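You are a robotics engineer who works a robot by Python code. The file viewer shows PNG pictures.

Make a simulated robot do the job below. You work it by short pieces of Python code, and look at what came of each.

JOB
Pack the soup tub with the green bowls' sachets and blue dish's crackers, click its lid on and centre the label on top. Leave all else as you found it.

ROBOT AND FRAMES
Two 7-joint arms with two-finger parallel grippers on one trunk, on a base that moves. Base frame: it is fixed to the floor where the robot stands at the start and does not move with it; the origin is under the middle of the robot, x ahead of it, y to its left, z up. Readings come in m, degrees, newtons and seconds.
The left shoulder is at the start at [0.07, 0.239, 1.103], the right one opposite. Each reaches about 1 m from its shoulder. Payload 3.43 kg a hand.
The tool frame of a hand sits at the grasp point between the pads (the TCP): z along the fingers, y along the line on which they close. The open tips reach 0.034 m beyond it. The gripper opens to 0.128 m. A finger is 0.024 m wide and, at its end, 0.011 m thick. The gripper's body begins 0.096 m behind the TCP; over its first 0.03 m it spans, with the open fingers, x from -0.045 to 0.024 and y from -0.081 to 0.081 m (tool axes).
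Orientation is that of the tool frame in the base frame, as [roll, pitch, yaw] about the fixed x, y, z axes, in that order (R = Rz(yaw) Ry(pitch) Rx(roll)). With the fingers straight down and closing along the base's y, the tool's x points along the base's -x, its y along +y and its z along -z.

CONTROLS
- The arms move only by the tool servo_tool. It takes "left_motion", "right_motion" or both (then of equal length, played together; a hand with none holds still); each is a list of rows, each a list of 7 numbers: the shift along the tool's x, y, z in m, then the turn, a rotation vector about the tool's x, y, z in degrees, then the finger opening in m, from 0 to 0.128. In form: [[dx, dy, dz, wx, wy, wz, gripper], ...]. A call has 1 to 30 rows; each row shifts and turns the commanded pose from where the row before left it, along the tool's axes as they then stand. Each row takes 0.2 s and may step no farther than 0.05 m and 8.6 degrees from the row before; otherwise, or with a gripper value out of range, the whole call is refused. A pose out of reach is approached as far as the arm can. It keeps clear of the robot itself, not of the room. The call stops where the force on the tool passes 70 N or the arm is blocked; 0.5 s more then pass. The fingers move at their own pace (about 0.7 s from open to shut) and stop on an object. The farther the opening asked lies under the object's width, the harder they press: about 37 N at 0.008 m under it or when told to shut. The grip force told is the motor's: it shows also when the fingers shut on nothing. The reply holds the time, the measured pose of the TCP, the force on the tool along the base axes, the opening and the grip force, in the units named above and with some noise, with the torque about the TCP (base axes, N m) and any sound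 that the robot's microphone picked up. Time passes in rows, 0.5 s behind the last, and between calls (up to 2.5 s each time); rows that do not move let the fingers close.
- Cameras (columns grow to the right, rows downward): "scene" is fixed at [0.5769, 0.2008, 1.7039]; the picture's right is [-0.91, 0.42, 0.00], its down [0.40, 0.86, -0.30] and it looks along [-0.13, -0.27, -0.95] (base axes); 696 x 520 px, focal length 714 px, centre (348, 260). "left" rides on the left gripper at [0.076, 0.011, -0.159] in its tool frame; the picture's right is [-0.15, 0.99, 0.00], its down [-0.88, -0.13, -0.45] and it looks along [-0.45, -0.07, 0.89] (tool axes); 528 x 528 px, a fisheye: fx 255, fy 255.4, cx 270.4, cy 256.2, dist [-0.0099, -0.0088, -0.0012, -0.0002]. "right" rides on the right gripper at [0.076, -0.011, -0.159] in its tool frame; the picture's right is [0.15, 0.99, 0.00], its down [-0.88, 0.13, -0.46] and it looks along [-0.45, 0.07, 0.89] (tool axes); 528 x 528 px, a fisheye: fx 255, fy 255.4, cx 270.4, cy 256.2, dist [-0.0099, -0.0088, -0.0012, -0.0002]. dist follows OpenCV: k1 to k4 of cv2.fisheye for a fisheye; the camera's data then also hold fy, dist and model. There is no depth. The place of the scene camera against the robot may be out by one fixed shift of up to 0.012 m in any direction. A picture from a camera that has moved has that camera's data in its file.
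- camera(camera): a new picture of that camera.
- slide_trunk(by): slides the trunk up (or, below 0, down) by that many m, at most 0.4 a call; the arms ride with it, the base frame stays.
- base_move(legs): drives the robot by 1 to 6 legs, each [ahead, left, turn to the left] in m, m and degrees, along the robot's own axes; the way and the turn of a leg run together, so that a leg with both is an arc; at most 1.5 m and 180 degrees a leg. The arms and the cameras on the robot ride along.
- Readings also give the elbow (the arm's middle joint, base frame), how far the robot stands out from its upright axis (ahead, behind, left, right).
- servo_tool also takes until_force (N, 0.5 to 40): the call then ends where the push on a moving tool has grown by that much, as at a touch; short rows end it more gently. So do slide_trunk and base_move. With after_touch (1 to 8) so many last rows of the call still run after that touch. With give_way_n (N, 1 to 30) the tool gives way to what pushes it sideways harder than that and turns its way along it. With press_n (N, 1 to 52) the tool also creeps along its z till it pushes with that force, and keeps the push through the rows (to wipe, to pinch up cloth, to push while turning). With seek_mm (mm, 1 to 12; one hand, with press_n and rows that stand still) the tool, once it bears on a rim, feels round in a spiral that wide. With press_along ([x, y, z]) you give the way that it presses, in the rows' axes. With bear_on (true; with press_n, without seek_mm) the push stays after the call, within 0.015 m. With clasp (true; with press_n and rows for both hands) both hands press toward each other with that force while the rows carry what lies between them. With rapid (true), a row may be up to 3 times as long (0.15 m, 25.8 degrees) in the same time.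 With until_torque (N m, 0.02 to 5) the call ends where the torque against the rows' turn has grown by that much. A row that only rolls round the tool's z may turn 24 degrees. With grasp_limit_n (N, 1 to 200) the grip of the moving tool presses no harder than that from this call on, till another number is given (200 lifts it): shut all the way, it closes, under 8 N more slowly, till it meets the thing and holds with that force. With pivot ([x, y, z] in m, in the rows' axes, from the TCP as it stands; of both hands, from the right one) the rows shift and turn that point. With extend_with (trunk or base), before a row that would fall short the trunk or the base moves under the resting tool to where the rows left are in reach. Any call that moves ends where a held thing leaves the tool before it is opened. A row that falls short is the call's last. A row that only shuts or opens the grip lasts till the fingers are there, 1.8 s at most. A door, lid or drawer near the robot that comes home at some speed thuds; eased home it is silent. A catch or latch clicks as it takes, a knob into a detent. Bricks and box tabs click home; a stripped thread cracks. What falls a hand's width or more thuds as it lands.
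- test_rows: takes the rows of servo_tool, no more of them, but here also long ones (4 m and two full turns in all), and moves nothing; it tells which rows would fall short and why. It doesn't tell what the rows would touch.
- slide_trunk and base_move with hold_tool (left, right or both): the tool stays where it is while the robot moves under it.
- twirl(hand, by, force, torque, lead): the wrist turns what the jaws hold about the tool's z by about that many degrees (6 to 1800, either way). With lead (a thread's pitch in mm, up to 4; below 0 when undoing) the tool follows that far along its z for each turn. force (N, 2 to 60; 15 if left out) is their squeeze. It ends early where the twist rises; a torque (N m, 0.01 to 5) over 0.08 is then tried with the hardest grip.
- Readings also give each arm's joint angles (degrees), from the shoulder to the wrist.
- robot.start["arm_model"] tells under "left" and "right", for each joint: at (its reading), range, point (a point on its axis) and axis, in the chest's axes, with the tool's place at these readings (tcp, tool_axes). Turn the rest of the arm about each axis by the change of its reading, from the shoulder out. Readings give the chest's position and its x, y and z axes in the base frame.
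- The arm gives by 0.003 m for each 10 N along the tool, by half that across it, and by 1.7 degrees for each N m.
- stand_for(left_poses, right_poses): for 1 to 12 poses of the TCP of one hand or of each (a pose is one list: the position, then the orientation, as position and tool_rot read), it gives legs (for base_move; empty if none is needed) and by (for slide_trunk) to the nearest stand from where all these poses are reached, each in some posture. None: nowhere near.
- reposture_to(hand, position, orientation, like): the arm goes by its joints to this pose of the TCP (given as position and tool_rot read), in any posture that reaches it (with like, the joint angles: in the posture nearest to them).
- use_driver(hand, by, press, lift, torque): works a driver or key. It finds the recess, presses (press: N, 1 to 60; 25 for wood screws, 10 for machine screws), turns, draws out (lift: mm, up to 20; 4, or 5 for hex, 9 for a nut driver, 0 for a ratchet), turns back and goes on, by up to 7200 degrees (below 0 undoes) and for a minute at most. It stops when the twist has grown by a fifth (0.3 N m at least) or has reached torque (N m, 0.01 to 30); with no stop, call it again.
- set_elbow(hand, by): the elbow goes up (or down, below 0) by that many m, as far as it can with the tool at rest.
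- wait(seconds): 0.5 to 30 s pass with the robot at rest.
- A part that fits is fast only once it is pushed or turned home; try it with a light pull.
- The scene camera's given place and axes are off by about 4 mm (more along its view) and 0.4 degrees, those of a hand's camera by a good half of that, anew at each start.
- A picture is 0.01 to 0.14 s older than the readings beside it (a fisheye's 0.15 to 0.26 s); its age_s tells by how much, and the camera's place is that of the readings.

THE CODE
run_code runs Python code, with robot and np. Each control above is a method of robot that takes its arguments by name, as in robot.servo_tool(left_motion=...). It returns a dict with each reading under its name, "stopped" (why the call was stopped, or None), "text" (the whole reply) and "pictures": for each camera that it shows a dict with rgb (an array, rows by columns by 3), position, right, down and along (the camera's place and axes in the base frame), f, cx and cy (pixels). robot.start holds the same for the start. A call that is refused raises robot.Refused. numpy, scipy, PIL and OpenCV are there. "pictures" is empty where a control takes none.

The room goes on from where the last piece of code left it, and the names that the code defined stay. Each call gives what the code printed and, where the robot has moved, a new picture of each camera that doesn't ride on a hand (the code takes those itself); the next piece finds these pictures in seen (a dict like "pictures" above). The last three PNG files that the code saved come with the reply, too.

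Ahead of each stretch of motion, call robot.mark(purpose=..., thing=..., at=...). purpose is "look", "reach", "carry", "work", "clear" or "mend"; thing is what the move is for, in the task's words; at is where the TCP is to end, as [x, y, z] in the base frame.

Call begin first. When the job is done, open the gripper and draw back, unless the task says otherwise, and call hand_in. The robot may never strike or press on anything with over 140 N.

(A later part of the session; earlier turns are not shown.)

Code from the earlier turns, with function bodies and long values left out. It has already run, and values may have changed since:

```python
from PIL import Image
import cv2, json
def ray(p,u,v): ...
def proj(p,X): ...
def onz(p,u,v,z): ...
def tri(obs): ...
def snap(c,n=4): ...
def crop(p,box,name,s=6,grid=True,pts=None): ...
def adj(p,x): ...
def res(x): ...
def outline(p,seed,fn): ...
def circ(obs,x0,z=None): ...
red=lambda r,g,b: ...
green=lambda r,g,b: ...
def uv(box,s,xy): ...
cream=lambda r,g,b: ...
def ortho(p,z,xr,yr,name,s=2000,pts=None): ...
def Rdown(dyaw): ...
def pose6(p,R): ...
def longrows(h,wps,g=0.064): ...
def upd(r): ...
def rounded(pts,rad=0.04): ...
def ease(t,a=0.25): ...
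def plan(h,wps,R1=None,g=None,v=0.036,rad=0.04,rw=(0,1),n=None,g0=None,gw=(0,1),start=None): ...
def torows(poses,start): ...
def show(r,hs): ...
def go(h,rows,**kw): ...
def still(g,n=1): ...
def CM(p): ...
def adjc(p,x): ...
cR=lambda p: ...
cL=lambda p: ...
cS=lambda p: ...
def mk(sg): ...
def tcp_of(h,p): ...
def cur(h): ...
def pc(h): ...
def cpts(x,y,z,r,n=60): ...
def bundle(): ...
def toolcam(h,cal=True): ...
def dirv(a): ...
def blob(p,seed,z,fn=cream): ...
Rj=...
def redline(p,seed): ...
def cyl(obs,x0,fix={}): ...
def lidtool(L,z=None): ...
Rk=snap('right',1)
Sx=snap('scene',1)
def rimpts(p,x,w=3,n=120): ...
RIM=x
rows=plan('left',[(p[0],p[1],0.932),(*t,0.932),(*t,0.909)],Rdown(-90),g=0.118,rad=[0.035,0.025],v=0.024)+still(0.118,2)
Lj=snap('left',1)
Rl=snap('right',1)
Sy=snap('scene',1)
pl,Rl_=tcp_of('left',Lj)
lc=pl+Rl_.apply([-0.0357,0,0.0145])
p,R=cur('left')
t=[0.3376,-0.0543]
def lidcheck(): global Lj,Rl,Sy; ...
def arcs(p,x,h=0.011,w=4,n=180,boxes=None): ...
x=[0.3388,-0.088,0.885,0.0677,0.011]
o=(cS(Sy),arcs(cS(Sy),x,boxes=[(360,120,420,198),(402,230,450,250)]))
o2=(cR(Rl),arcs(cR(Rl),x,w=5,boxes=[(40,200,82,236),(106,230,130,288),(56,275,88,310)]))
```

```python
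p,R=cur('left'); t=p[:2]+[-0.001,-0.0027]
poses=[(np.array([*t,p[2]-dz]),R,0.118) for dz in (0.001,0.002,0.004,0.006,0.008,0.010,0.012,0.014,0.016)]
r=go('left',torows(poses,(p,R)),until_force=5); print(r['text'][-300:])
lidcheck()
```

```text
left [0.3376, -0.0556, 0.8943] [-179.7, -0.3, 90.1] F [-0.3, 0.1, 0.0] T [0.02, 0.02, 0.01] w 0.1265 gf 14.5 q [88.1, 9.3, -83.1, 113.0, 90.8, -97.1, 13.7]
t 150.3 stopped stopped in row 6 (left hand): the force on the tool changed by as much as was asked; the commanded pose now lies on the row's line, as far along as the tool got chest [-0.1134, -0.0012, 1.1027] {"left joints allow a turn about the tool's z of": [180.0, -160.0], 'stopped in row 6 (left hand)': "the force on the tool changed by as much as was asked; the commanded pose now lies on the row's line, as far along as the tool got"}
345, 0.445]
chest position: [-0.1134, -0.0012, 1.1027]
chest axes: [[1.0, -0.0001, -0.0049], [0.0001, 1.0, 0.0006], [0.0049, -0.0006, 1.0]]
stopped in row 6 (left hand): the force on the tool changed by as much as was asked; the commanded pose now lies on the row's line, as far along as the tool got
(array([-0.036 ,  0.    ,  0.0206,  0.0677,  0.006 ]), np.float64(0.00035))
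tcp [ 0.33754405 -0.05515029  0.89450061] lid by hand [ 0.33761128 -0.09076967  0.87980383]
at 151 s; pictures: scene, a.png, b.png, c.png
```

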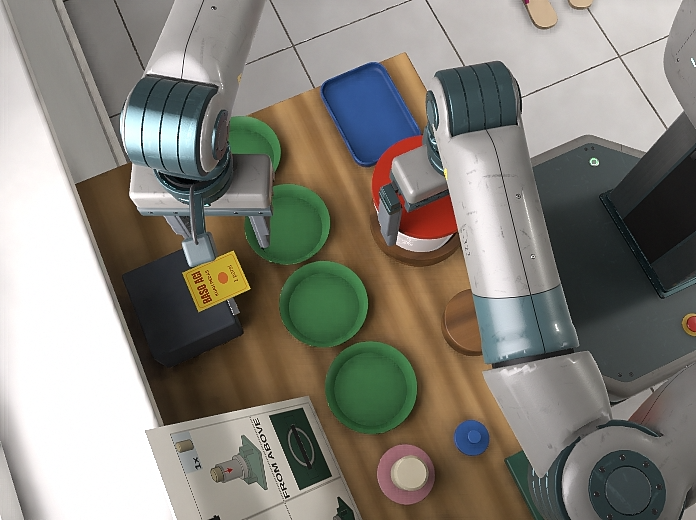

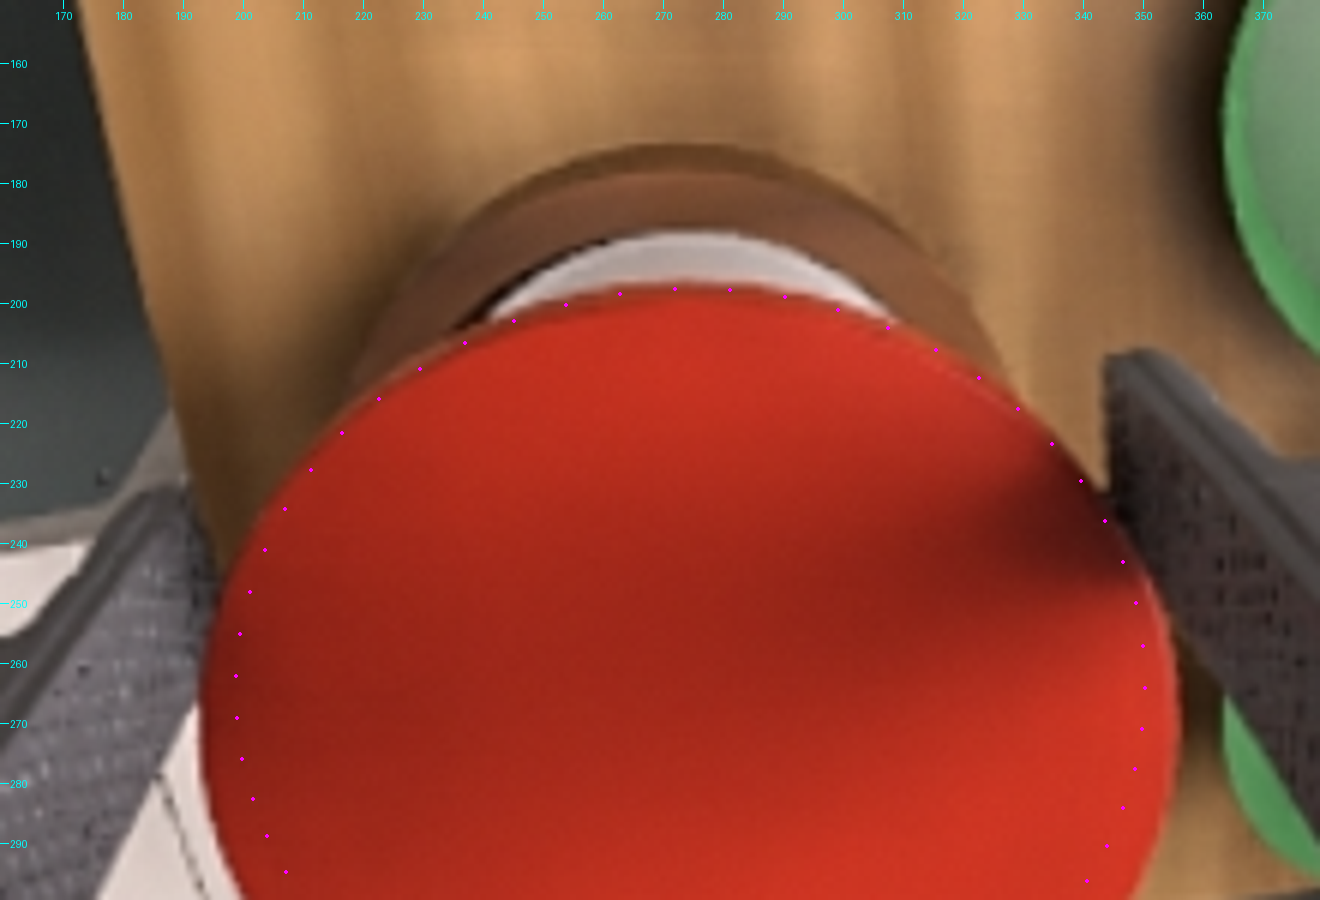

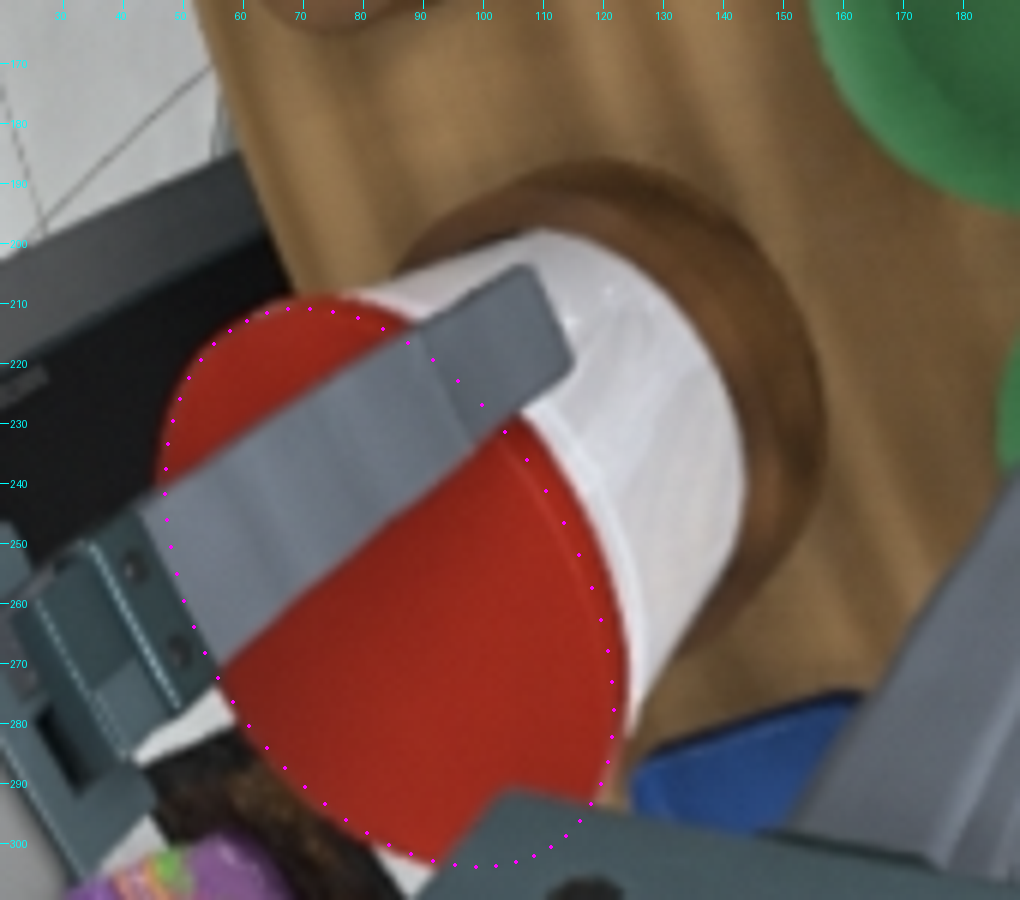

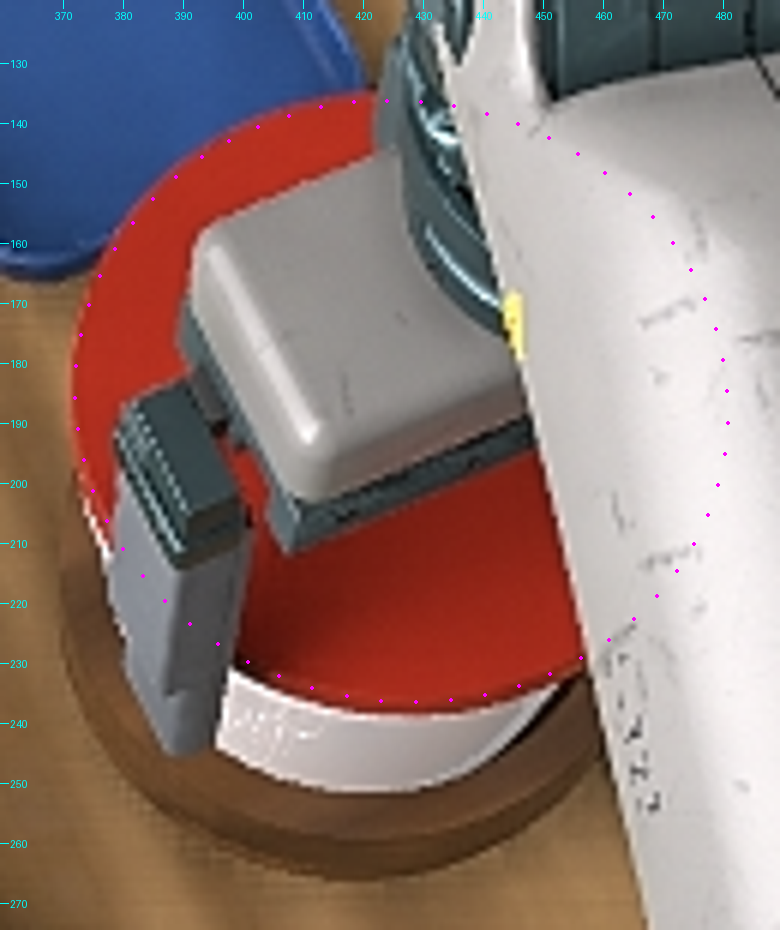

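```python
x=[0.3378,-0.090,0.881,0.0677,0.011]
Sy=snap('scene',3);Rl=snap('right',3)
o=(cS(Sy),arcs(cS(Sy),x,boxes=[(360,120,420,198),(402,230,450,250)])); print('scene',cyl([o],x,{2:0.882,4:0.011}),'tub 0.3375 -0.0896')
o2=(cR(Rl),arcs(cR(Rl),x,w=5,boxes=[(40,200,82,236),(108,230,130,288),(58,275,90,310)])); print('right',cyl([o2],x,{2:0.882,4:0.011}))
print('both',cyl([o,o2],x,{4:0.011}))
crop(Rl,(70,190,160,300),'a.png',9);crop(Rk,(70,190,160,300),'b.png',9)
A=Image.open('a.png');B=Image.open('b.png');C=Image.new('RGB',(A.width*2,A.height));C.paste(A,(0,0));C.paste(B,(A.width,0));C.save('a.png')
crop(Sy,(365,180,470,270),'b.png',8);crop(Sx,(365,180,470,270),'c.png',8)
A=Image.open('b.png');B=Image.open('c.png');C=Image.new('RGB',(A.width*2,A.height));C.paste(A,(0,0));C.paste(B,(A.width,0));C.save('b.png')
crop(Rj,(380,185,528,350),'c.png',6)
```

```text
scene (array([ 0.3378, -0.0905,  0.882 ,  0.0679,  0.011 ]), np.float64(0.0001)) tub 0.3375 -0.0896
right (array([ 0.3372, -0.0897,  0.882 ,  0.0673,  0.011 ]), np.float64(0.00027))
both (array([ 0.3389, -0.0898,  0.8835,  0.0671,  0.011 ]), np.float64(0.00038))
at 154 s; pictures: a.png, b.png, c.png
```

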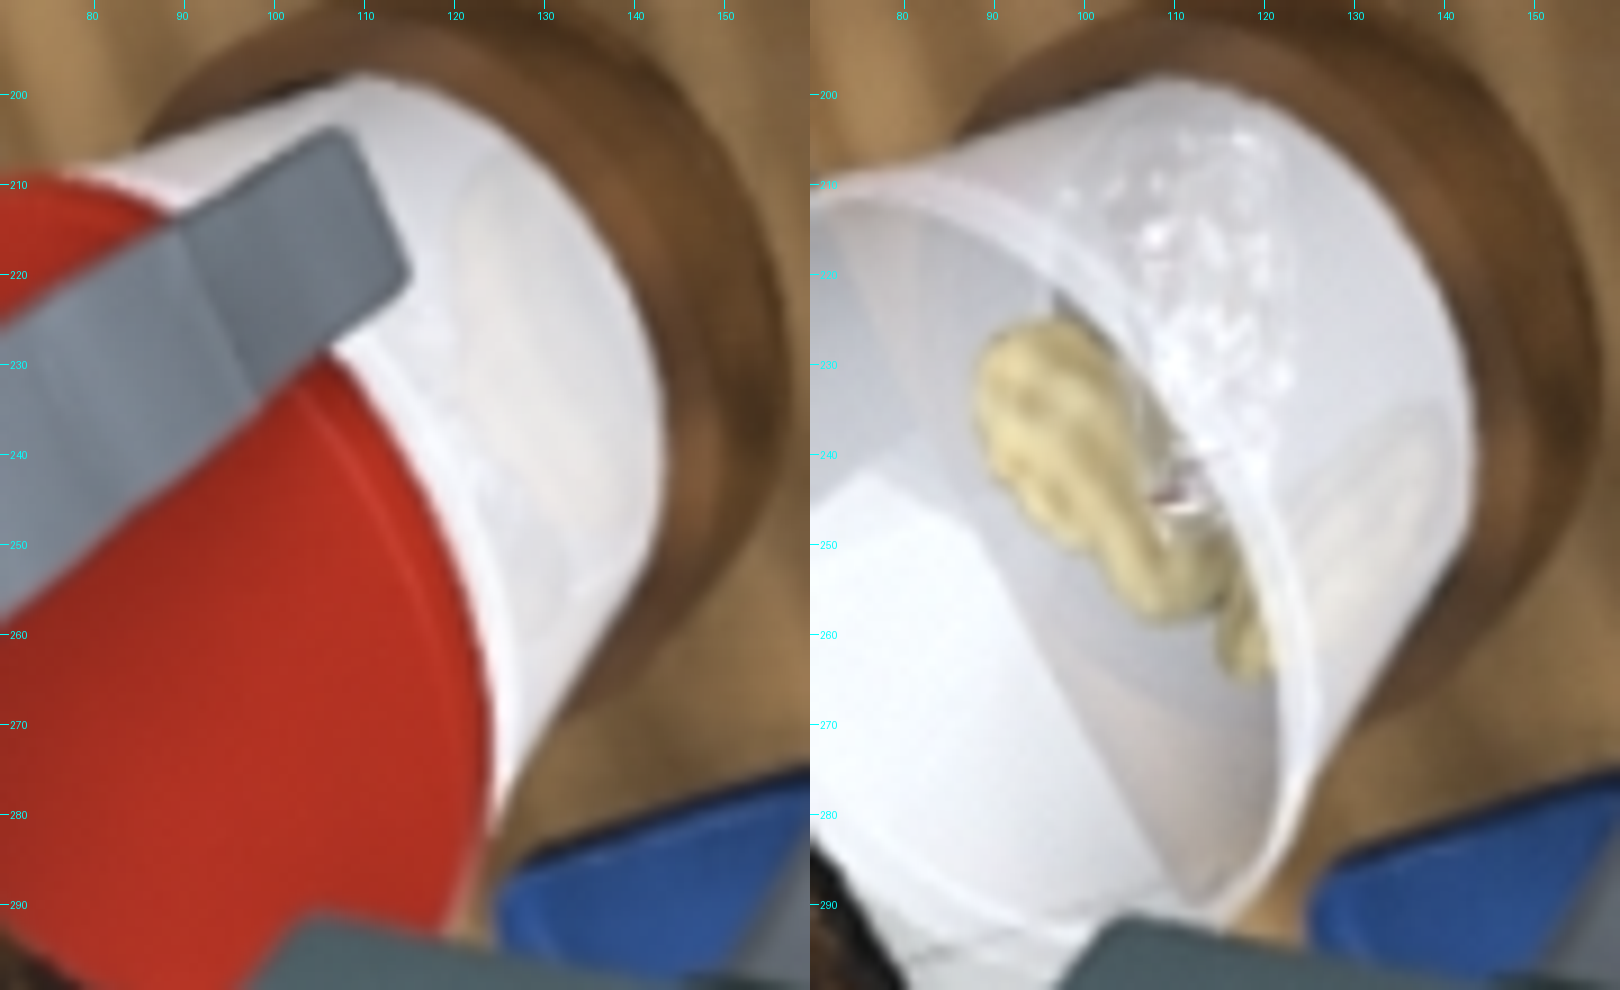

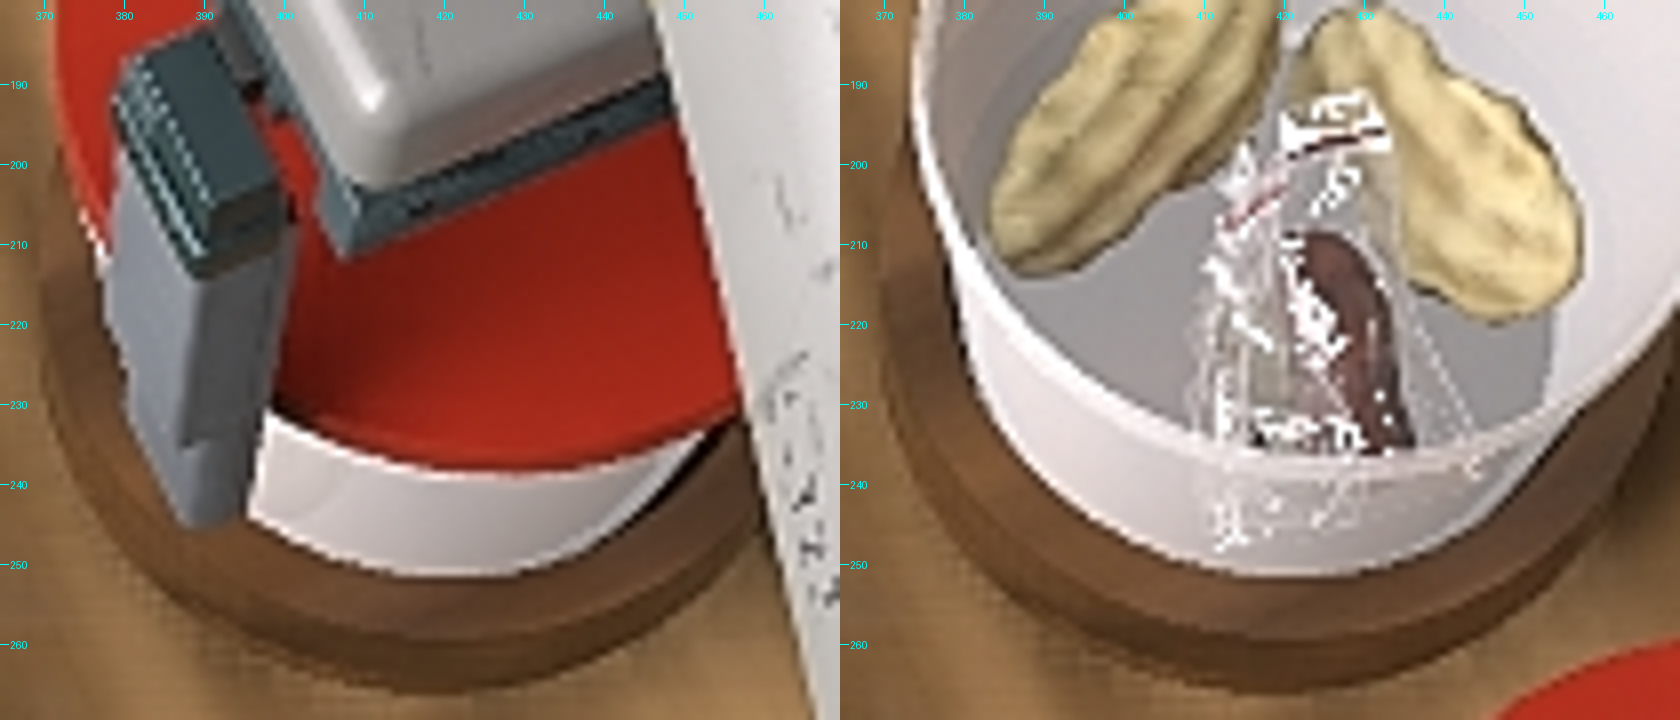

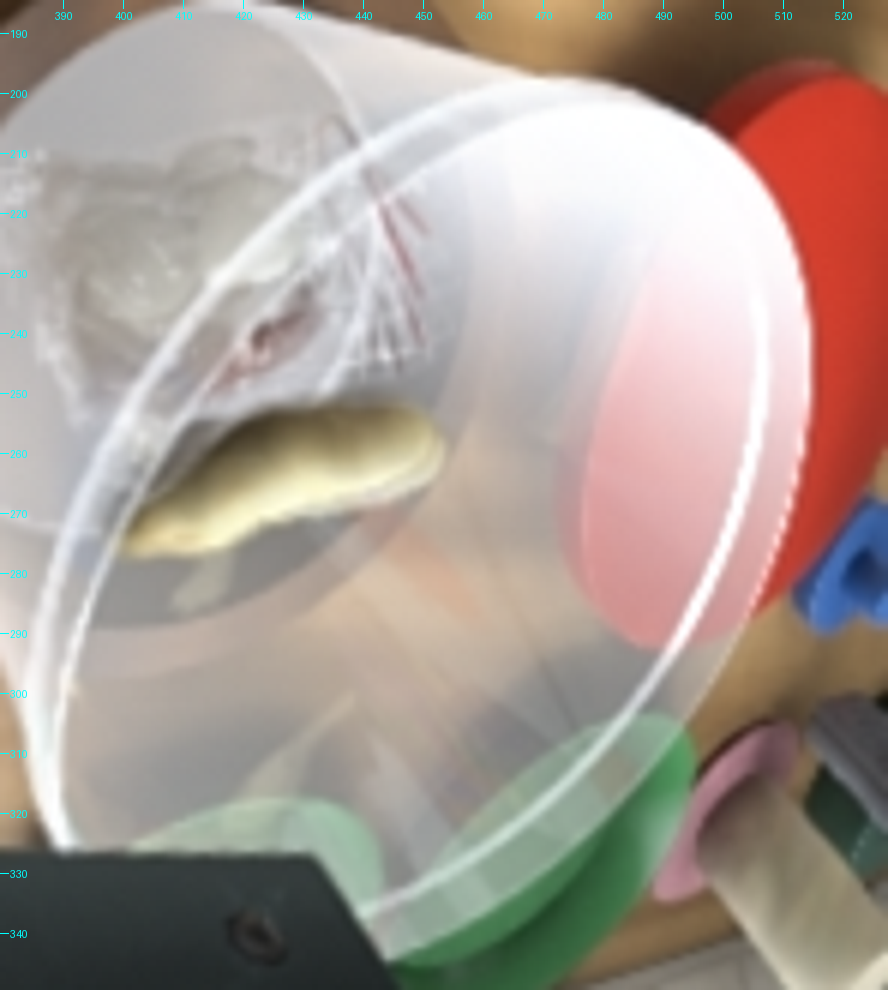

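```python
p,R=cur('left')
robot.mark(purpose='clear',thing='lid of the soup tub',at=[float(v) for v in p])
r=go('left',still(0.128,2),grasp_limit_n=200)
lidcheck()
def lidnow(z=0.881):
    x=[0.3378,-0.090,z,0.0677,0.011]
    o=(cS(Sy),arcs(cS(Sy),x,boxes=[(360,120,420,198),(402,230,450,250)])); print('scene',cyl([o],x,{2:z,4:0.011}))
    o2=(cR(Rl),arcs(cR(Rl),x,w=5,boxes=[(40,200,82,236),(108,230,135,288),(58,275,90,310)])); print('right',cyl([o2],x,{2:z,4:0.011}))
    print('both',cyl([o,o2],x,{4:0.011}))
lidnow(0.882)
```

```text
left [0.3367, -0.0541, 0.8954] [-179.8, -0.3, 90.0] F [-0.8, 1.1, -0.6] T [0.01, 0.0, 0.01] w 0.128 gf 0.1 q [88.1, 9.3, -83.1, 113.2, 90.8, -97.1, 13.8]
t 157.8 stopped None chest [-0.1135, -0.0011, 1.1028] {'left_mean force': [-0.36, 0.39, -0.06], 'right_mean force': [0.02, -0.19, -0.13], "left joints allow a turn about the tool's z of": [180.0, -160.0]}
(array([-0.0379,  0.0008,  0.0274,  0.0677,  0.006 ]), np.float64(0.00037))
tcp [ 0.33669912 -0.0535176   0.89500284] lid by hand [ 0.3367172  -0.08913498  0.88030109]
scene (array([ 0.3398, -0.0897,  0.882 ,  0.0673,  0.011 ]), np.float64(8e-05))
right (array([ 0.3446, -0.09  ,  0.882 ,  0.0657,  0.011 ]), np.float64(0.00018))
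both (array([ 0.3387, -0.0914,  0.8769,  0.0675,  0.011 ]), np.float64(0.00018))
at 159 s; pictures: scene, a.png, b.png, c.png
```

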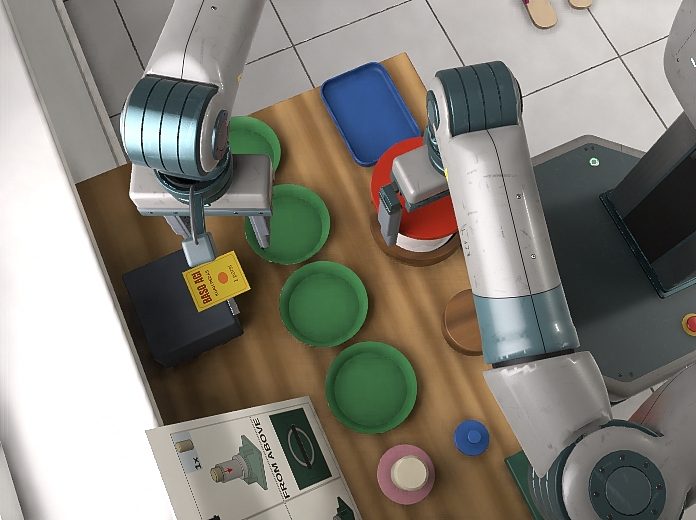

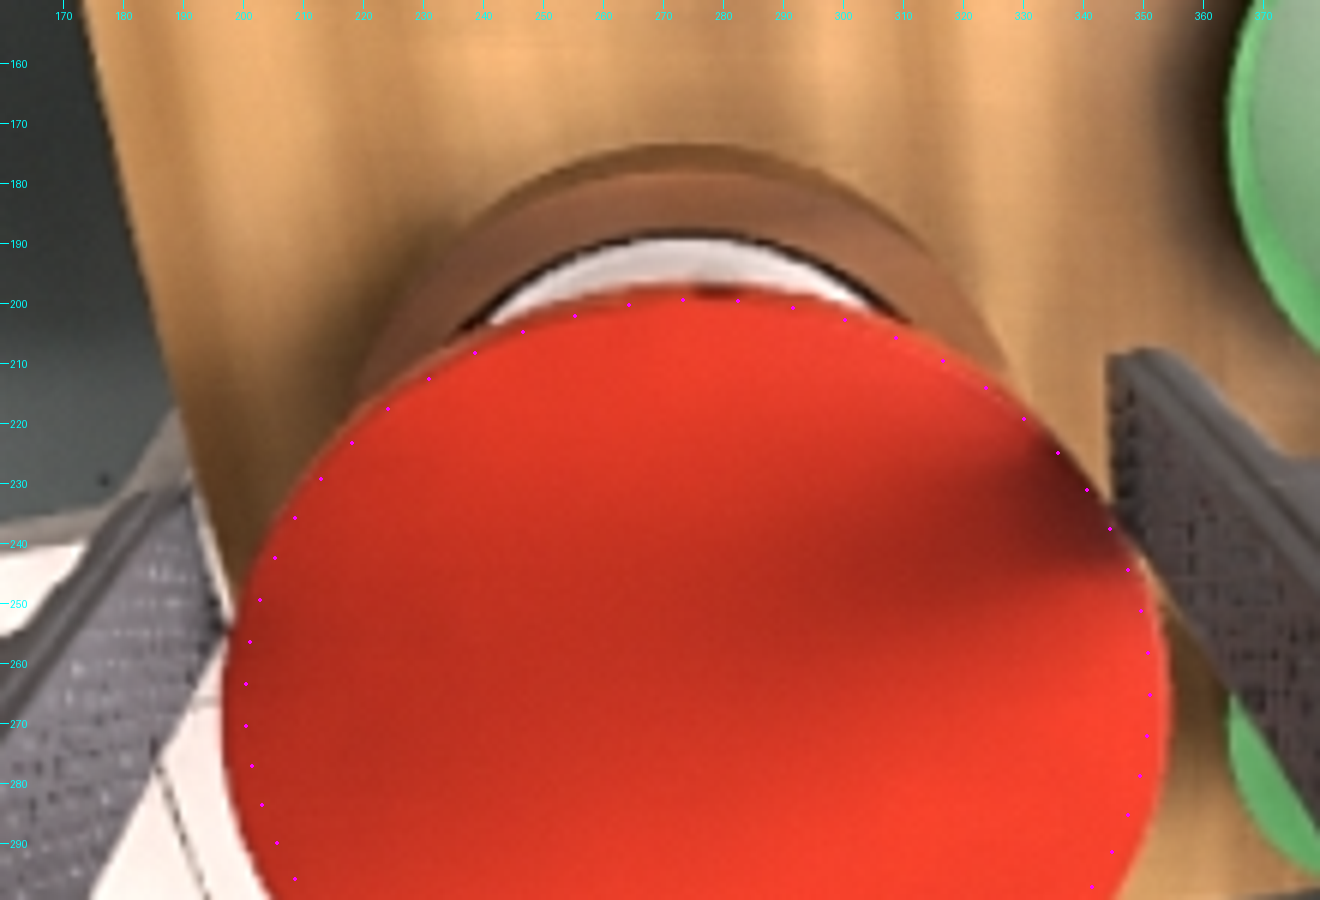

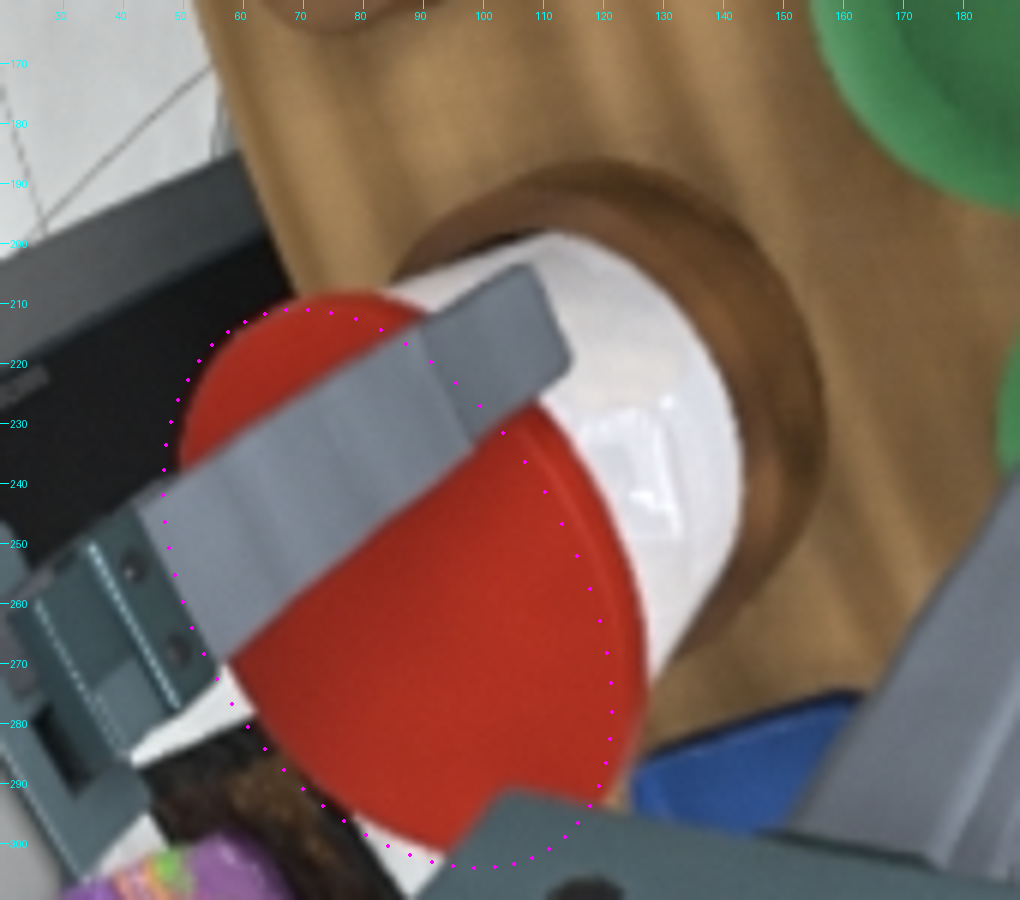

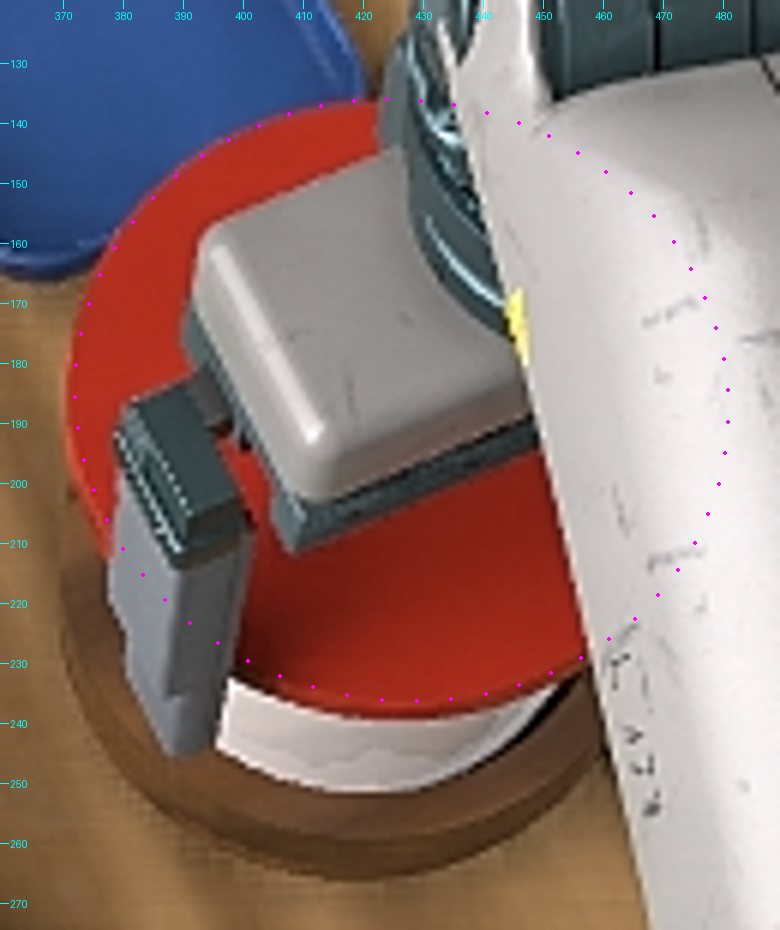

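```python
p,R=cur('left'); t=[0.3385,-0.091]
rows=plan('left',[(p[0],p[1]+0.005,0.90),(p[0],p[1]+0.005,0.933),(*t,0.933),(*t,0.917)],Rdown(-90),g=0.06,g0=0.128,gw=(0.45,0.65),rad=[0.004,0.015,0.012],n=11)
robot.mark(purpose='reach',thing='middle of the lid, to press it on',at=[*t,0.917])
r=go('left',rows); pc('left')
Lk=snap('left',1); crop(Lk,(150,130,390,340),'a.png',5)
Rl=snap('right',1); crop(Rl,(20,160,190,310),'b.png',6); Sy=snap('scene',1)
x=[0.3385,-0.091,0.876,0.0677,0.006]
o=(cL(Lk),arcs(cL(Lk),x,h=0.006)); print(cyl([o],x,{3:0.0677,4:0.006}))
```

```text
left [0.3364, -0.0931, 0.9177] [179.9, -0.2, 89.9] F [-0.1, -0.8, -0.3] T [-0.02, -0.03, 0.01] w 0.06 gf 0.0 q [90.2, 4.2, -81.8, 108.0, 92.4, -98.0, 14.0]
t 164.4 stopped None chest [-0.1135, -0.0013, 1.1028] {"left joints allow a turn about the tool's z of": [180.0, -160.0]}
left pose [ 0.3384 -0.093   0.9171] [179.95  -0.19  90.1 ]
(array([ 0.3377, -0.0928,  0.8738,  0.0677,  0.006 ]), np.float64(8e-05))
at 166 s; pictures: scene, a.png, b.png
```

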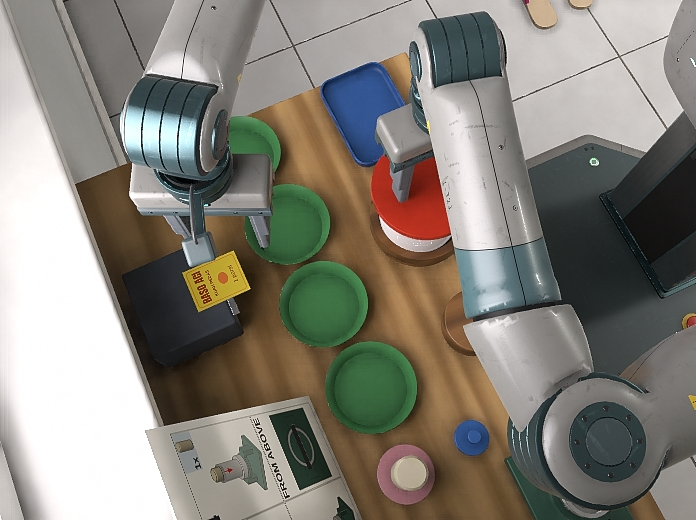

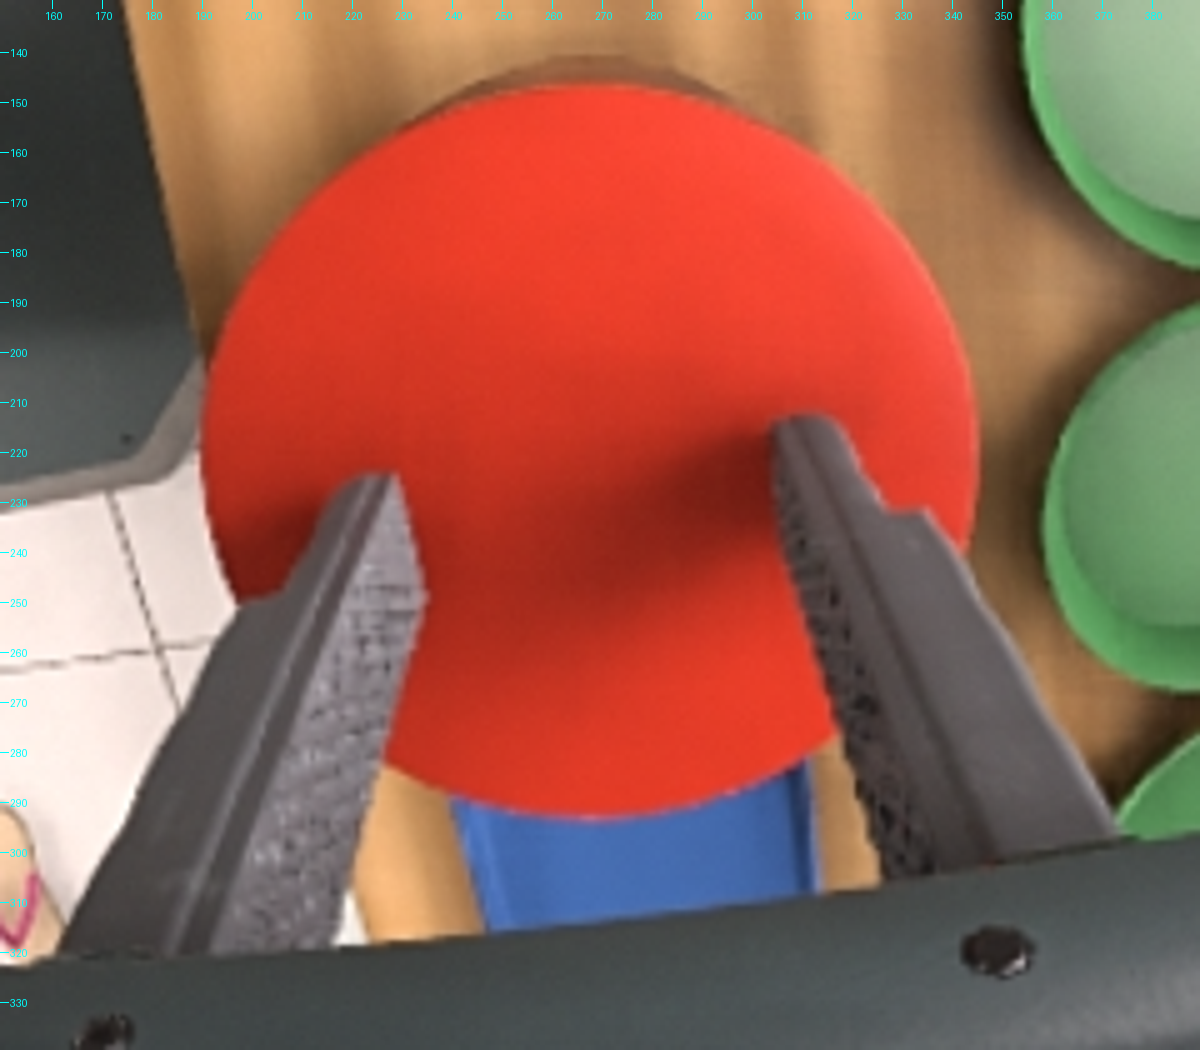

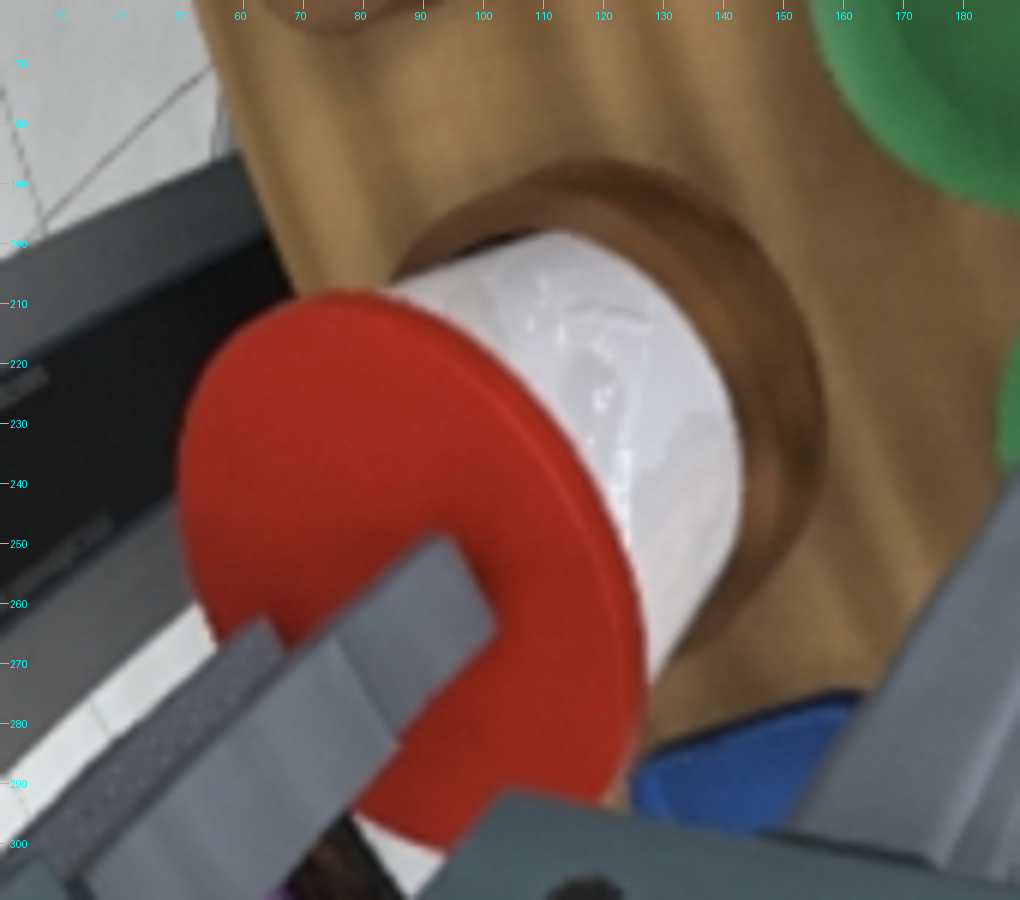

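```python
robot.mark(purpose='work',thing='press the lid home on the soup tub',at=[0.338,-0.093,0.906])
Rl0,Sy0=Rl,Sy
r=go('left',[[0,0,0.003,0,0,0,0.06]]*2+[[0,0,0.0015,0,0,0,0.06]]*12,until_force=30); print(r['text']); pc('left')
Rl=snap('right',1); crop(Rl,(20,160,190,310),'b.png',6); Sy=snap('scene',1)
```

```text
left [0.3376, -0.0946, 0.91] [180.0, -0.1, 89.9] F [0.2, 0.9, 3.5] T [0.01, 0.01, 0.0] w 0.06 gf 0.1 q [89.4, 4.2, -82.3, 107.9, 91.5, -97.6, 13.8]
t 169.1 stopped stopped in row 14 (left hand): the force on the tool changed by as much as was asked; the commanded pose now lies on the row's line, as far along as the tool got chest [-0.1137, -0.0012, 1.1023] {"left joints allow a turn about the tool's z of": [180.0, -160.0], 'heard': 'snap', 'stopped in row 14 (left hand)': "the force on the tool changed by as much as was asked; the commanded pose now lies on the row's line, as far along as the tool got"}
time_s: 169.1
left_position: [0.3376, -0.0946, 0.91]
left_tool_rot: [180.0, -0.1, 89.9]
left_contact_force: [0.2, 0.9, 3.5]
left_ft_torque: [0.01, 0.01, 0.0]
left_gripper_width: 0.06
left_grip_force: 0.1
left_joint angles: [89.4, 4.2, -82.3, 107.9, 91.5, -97.6, 13.8]
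left_elbow: [0.3806, 0.2361, 1.1012]
right_position: [0.5839, -0.1158, 0.9508]
right_tool_rot: [-179.8, 0.1, 65.0]
right_contact_force: [0.3, 0.2, 0.0]
right_ft_torque: [-0.02, -0.01, 0.0]
right_gripper_width: 0.0699
right_grip_force: 0.1
right_joint angles: [94.6, 21.5, -84.2, 75.6, -87.7, 98.2, -10.6]
right_elbow: [0.3572, -0.364, 1.1375]
left joints allow a turn about the tool's z of: [180.0, -160.0]
trunk travel left (down, up): [-0.584, 0.356]
robot x, y, heading: [-0.1215, -0.0003, -0.1]
stands out: [0.773, 0.299, 0.311, 0.444]
chest position: [-0.1137, -0.0012, 1.1023]
chest axes: [[1.0, 0.0, -0.0046], [0.0, 1.0, 0.0006], [0.0046, -0.0006, 1.0]]
heard: snap
stopped in row 14 (left hand): the force on the tool changed by as much as was asked; the commanded pose now lies on the row's line, as far along as the tool got
left pose [ 0.3368 -0.0934  0.9085] [-179.96   -0.13   90.09]
at 170 s; pictures: scene, b.png
```

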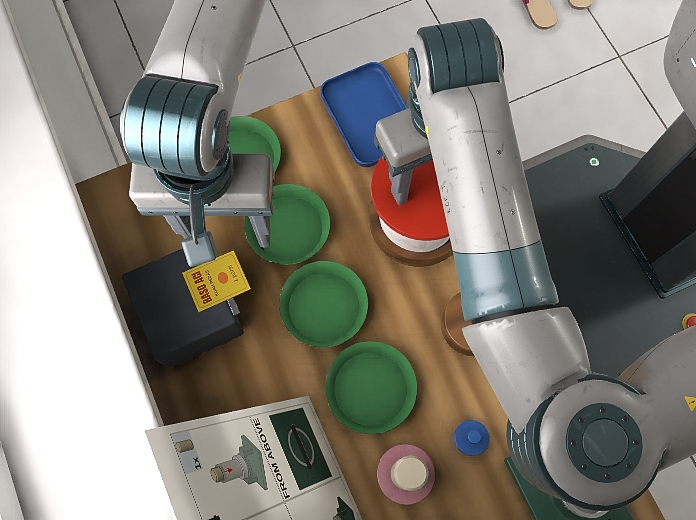

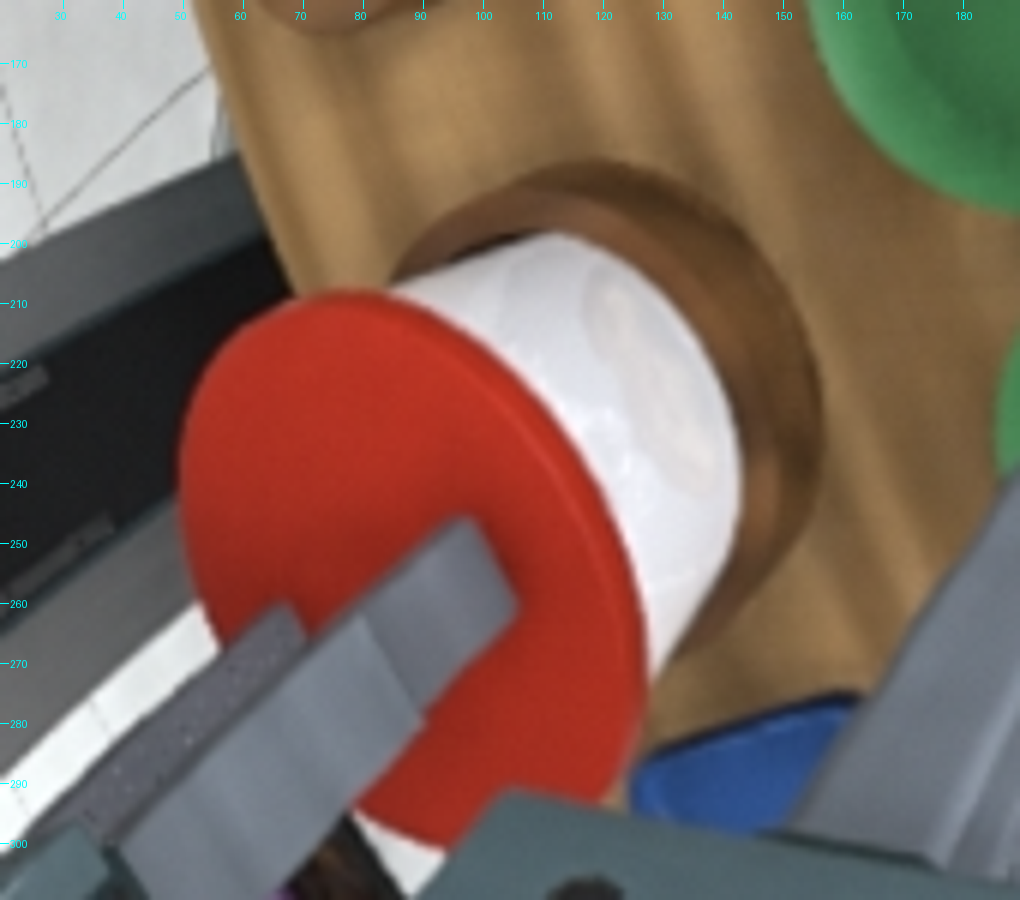

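```python
p,R=cur('left'); t=[0.3377,-0.054]
rows=plan('left',[(p[0],p[1],0.925),(t[0],t[1]+0.007,0.925),(t[0],t[1]+0.007,0.892),(*t,0.8895)],Rdown(-90),g=0.128,g0=0.06,gw=(0.15,0.25),rad=[0.01,0.012,0.005],n=13)
robot.mark(purpose='reach',thing='lid rim, for a light check pull',at=[*t,0.8895])
r=go('left',rows); pc('left')
Lm=snap('left',1); print(lidtool(Lm)); crop(Lm,(160,150,380,300),'a.png',5)
Rl0=snap('right',1); crop(Rl0,(40,175,170,305),'b.png',6)
```

```text
left [0.3379, -0.0539, 0.8892] [179.7, 0.1, 90.1] F [-0.3, -0.7, 0.5] T [0.0, -0.02, -0.01] w 0.1278 gf 0.0 q [87.2, 9.7, -83.1, 113.6, 89.4, -97.0, 13.7]
t 175.5 stopped None chest [-0.1135, -0.0012, 1.1028] {"left joints allow a turn about the tool's z of": [180.0, -160.0]}
left pose [ 0.3382 -0.0534  0.8888] [179.64   0.15  90.08]
(array([-0.0384, -0.0006,  0.0224,  0.0677,  0.006 ]), np.float64(0.00042))
at 176 s; pictures: scene, a.png, b.png
```

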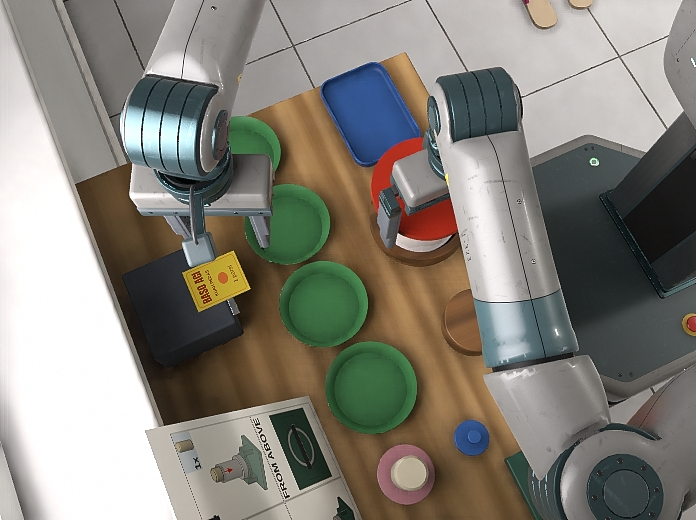

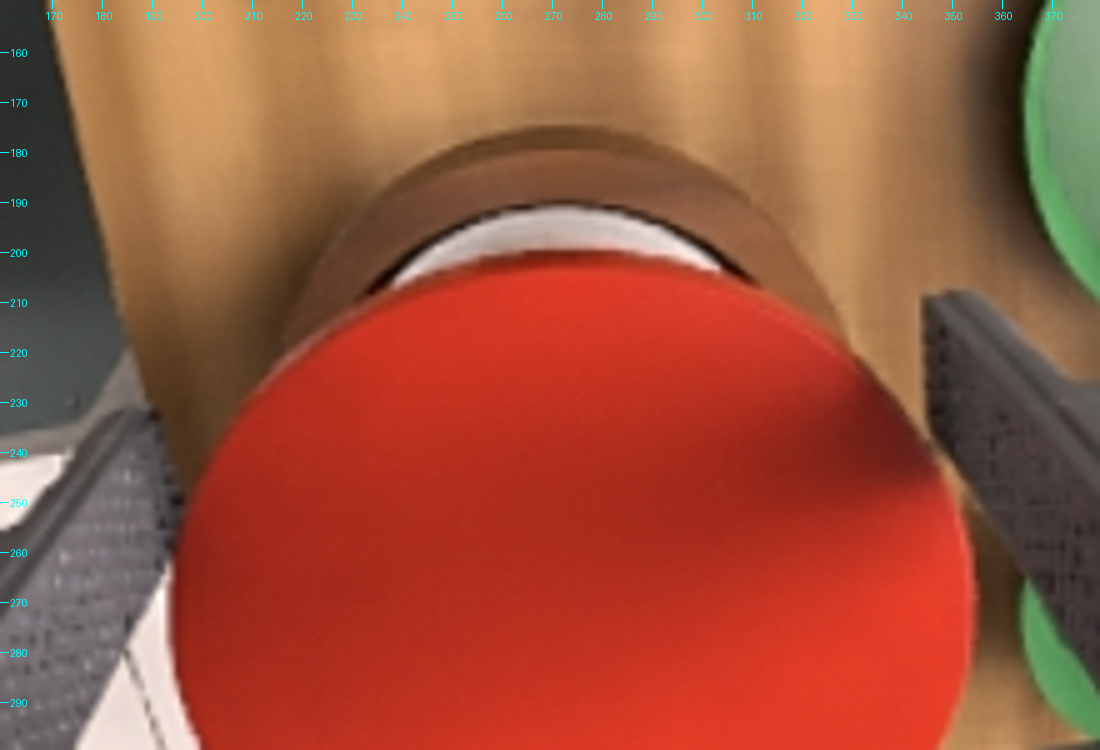

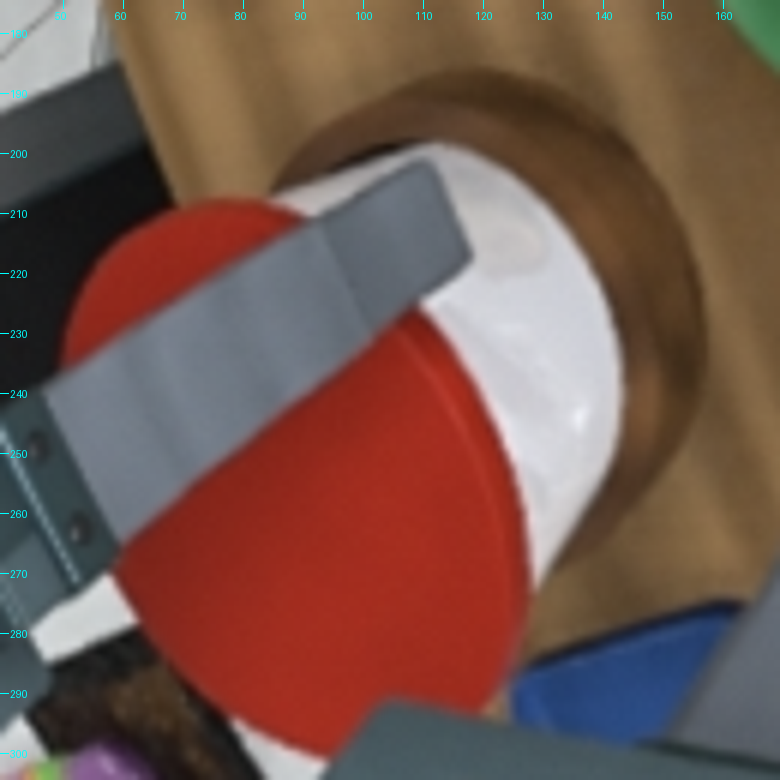

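```python
robot.mark(purpose='work',thing='light check pull on the lid',at=[0.338,-0.0535,0.896])
r=go('left',still(0.116)+[[0,0,-0.002,0,0,0,0.116],[0,0,-0.003,0,0,0,0.116],[0,0,-0.002,0,0,0,0.116]]+still(0.116,3),grasp_limit_n=15); pc('left')
Ln=snap('left',1); print(lidtool(Ln)); crop(Ln,(160,150,380,300),'a.png',5)
Rl=snap('right',1)
def pair(p,q,box,name,s):
    crop(p,box,name,s);A=Image.open(name).copy();crop(q,box,name,s);B=Image.open(name).copy();C=Image.new('RGB',(A.width*2,A.height));C.paste(A,(0,0));C.paste(B,(A.width,0));C.save(name)
pair(Rl0,Rl,(40,175,170,305),'b.png',6)
```

```text
left [0.3389, -0.0536, 0.8953] [179.8, 0.1, 90.1] F [0.8, -0.6, -2.0] T [0.08, 0.05, 0.02] w 0.1248 gf 12.8 q [87.7, 9.8, -82.5, 113.2, 90.2, -97.4, 13.2]
t 178.1 stopped None chest [-0.1134, -0.0011, 1.1028] {'left_mean force': [0.29, -0.22, -0.28], 'right_mean force': [0.06, 0.19, -0.08], "left joints allow a turn about the tool's z of": [180.0, -160.0]}
left pose [ 0.3402 -0.0522  0.8949] [179.82   0.13  90.08]
(array([-0.0389, -0.    ,  0.0238,  0.0677,  0.006 ]), np.float64(0.00034))
at 179 s; pictures: scene, a.png, b.png
```

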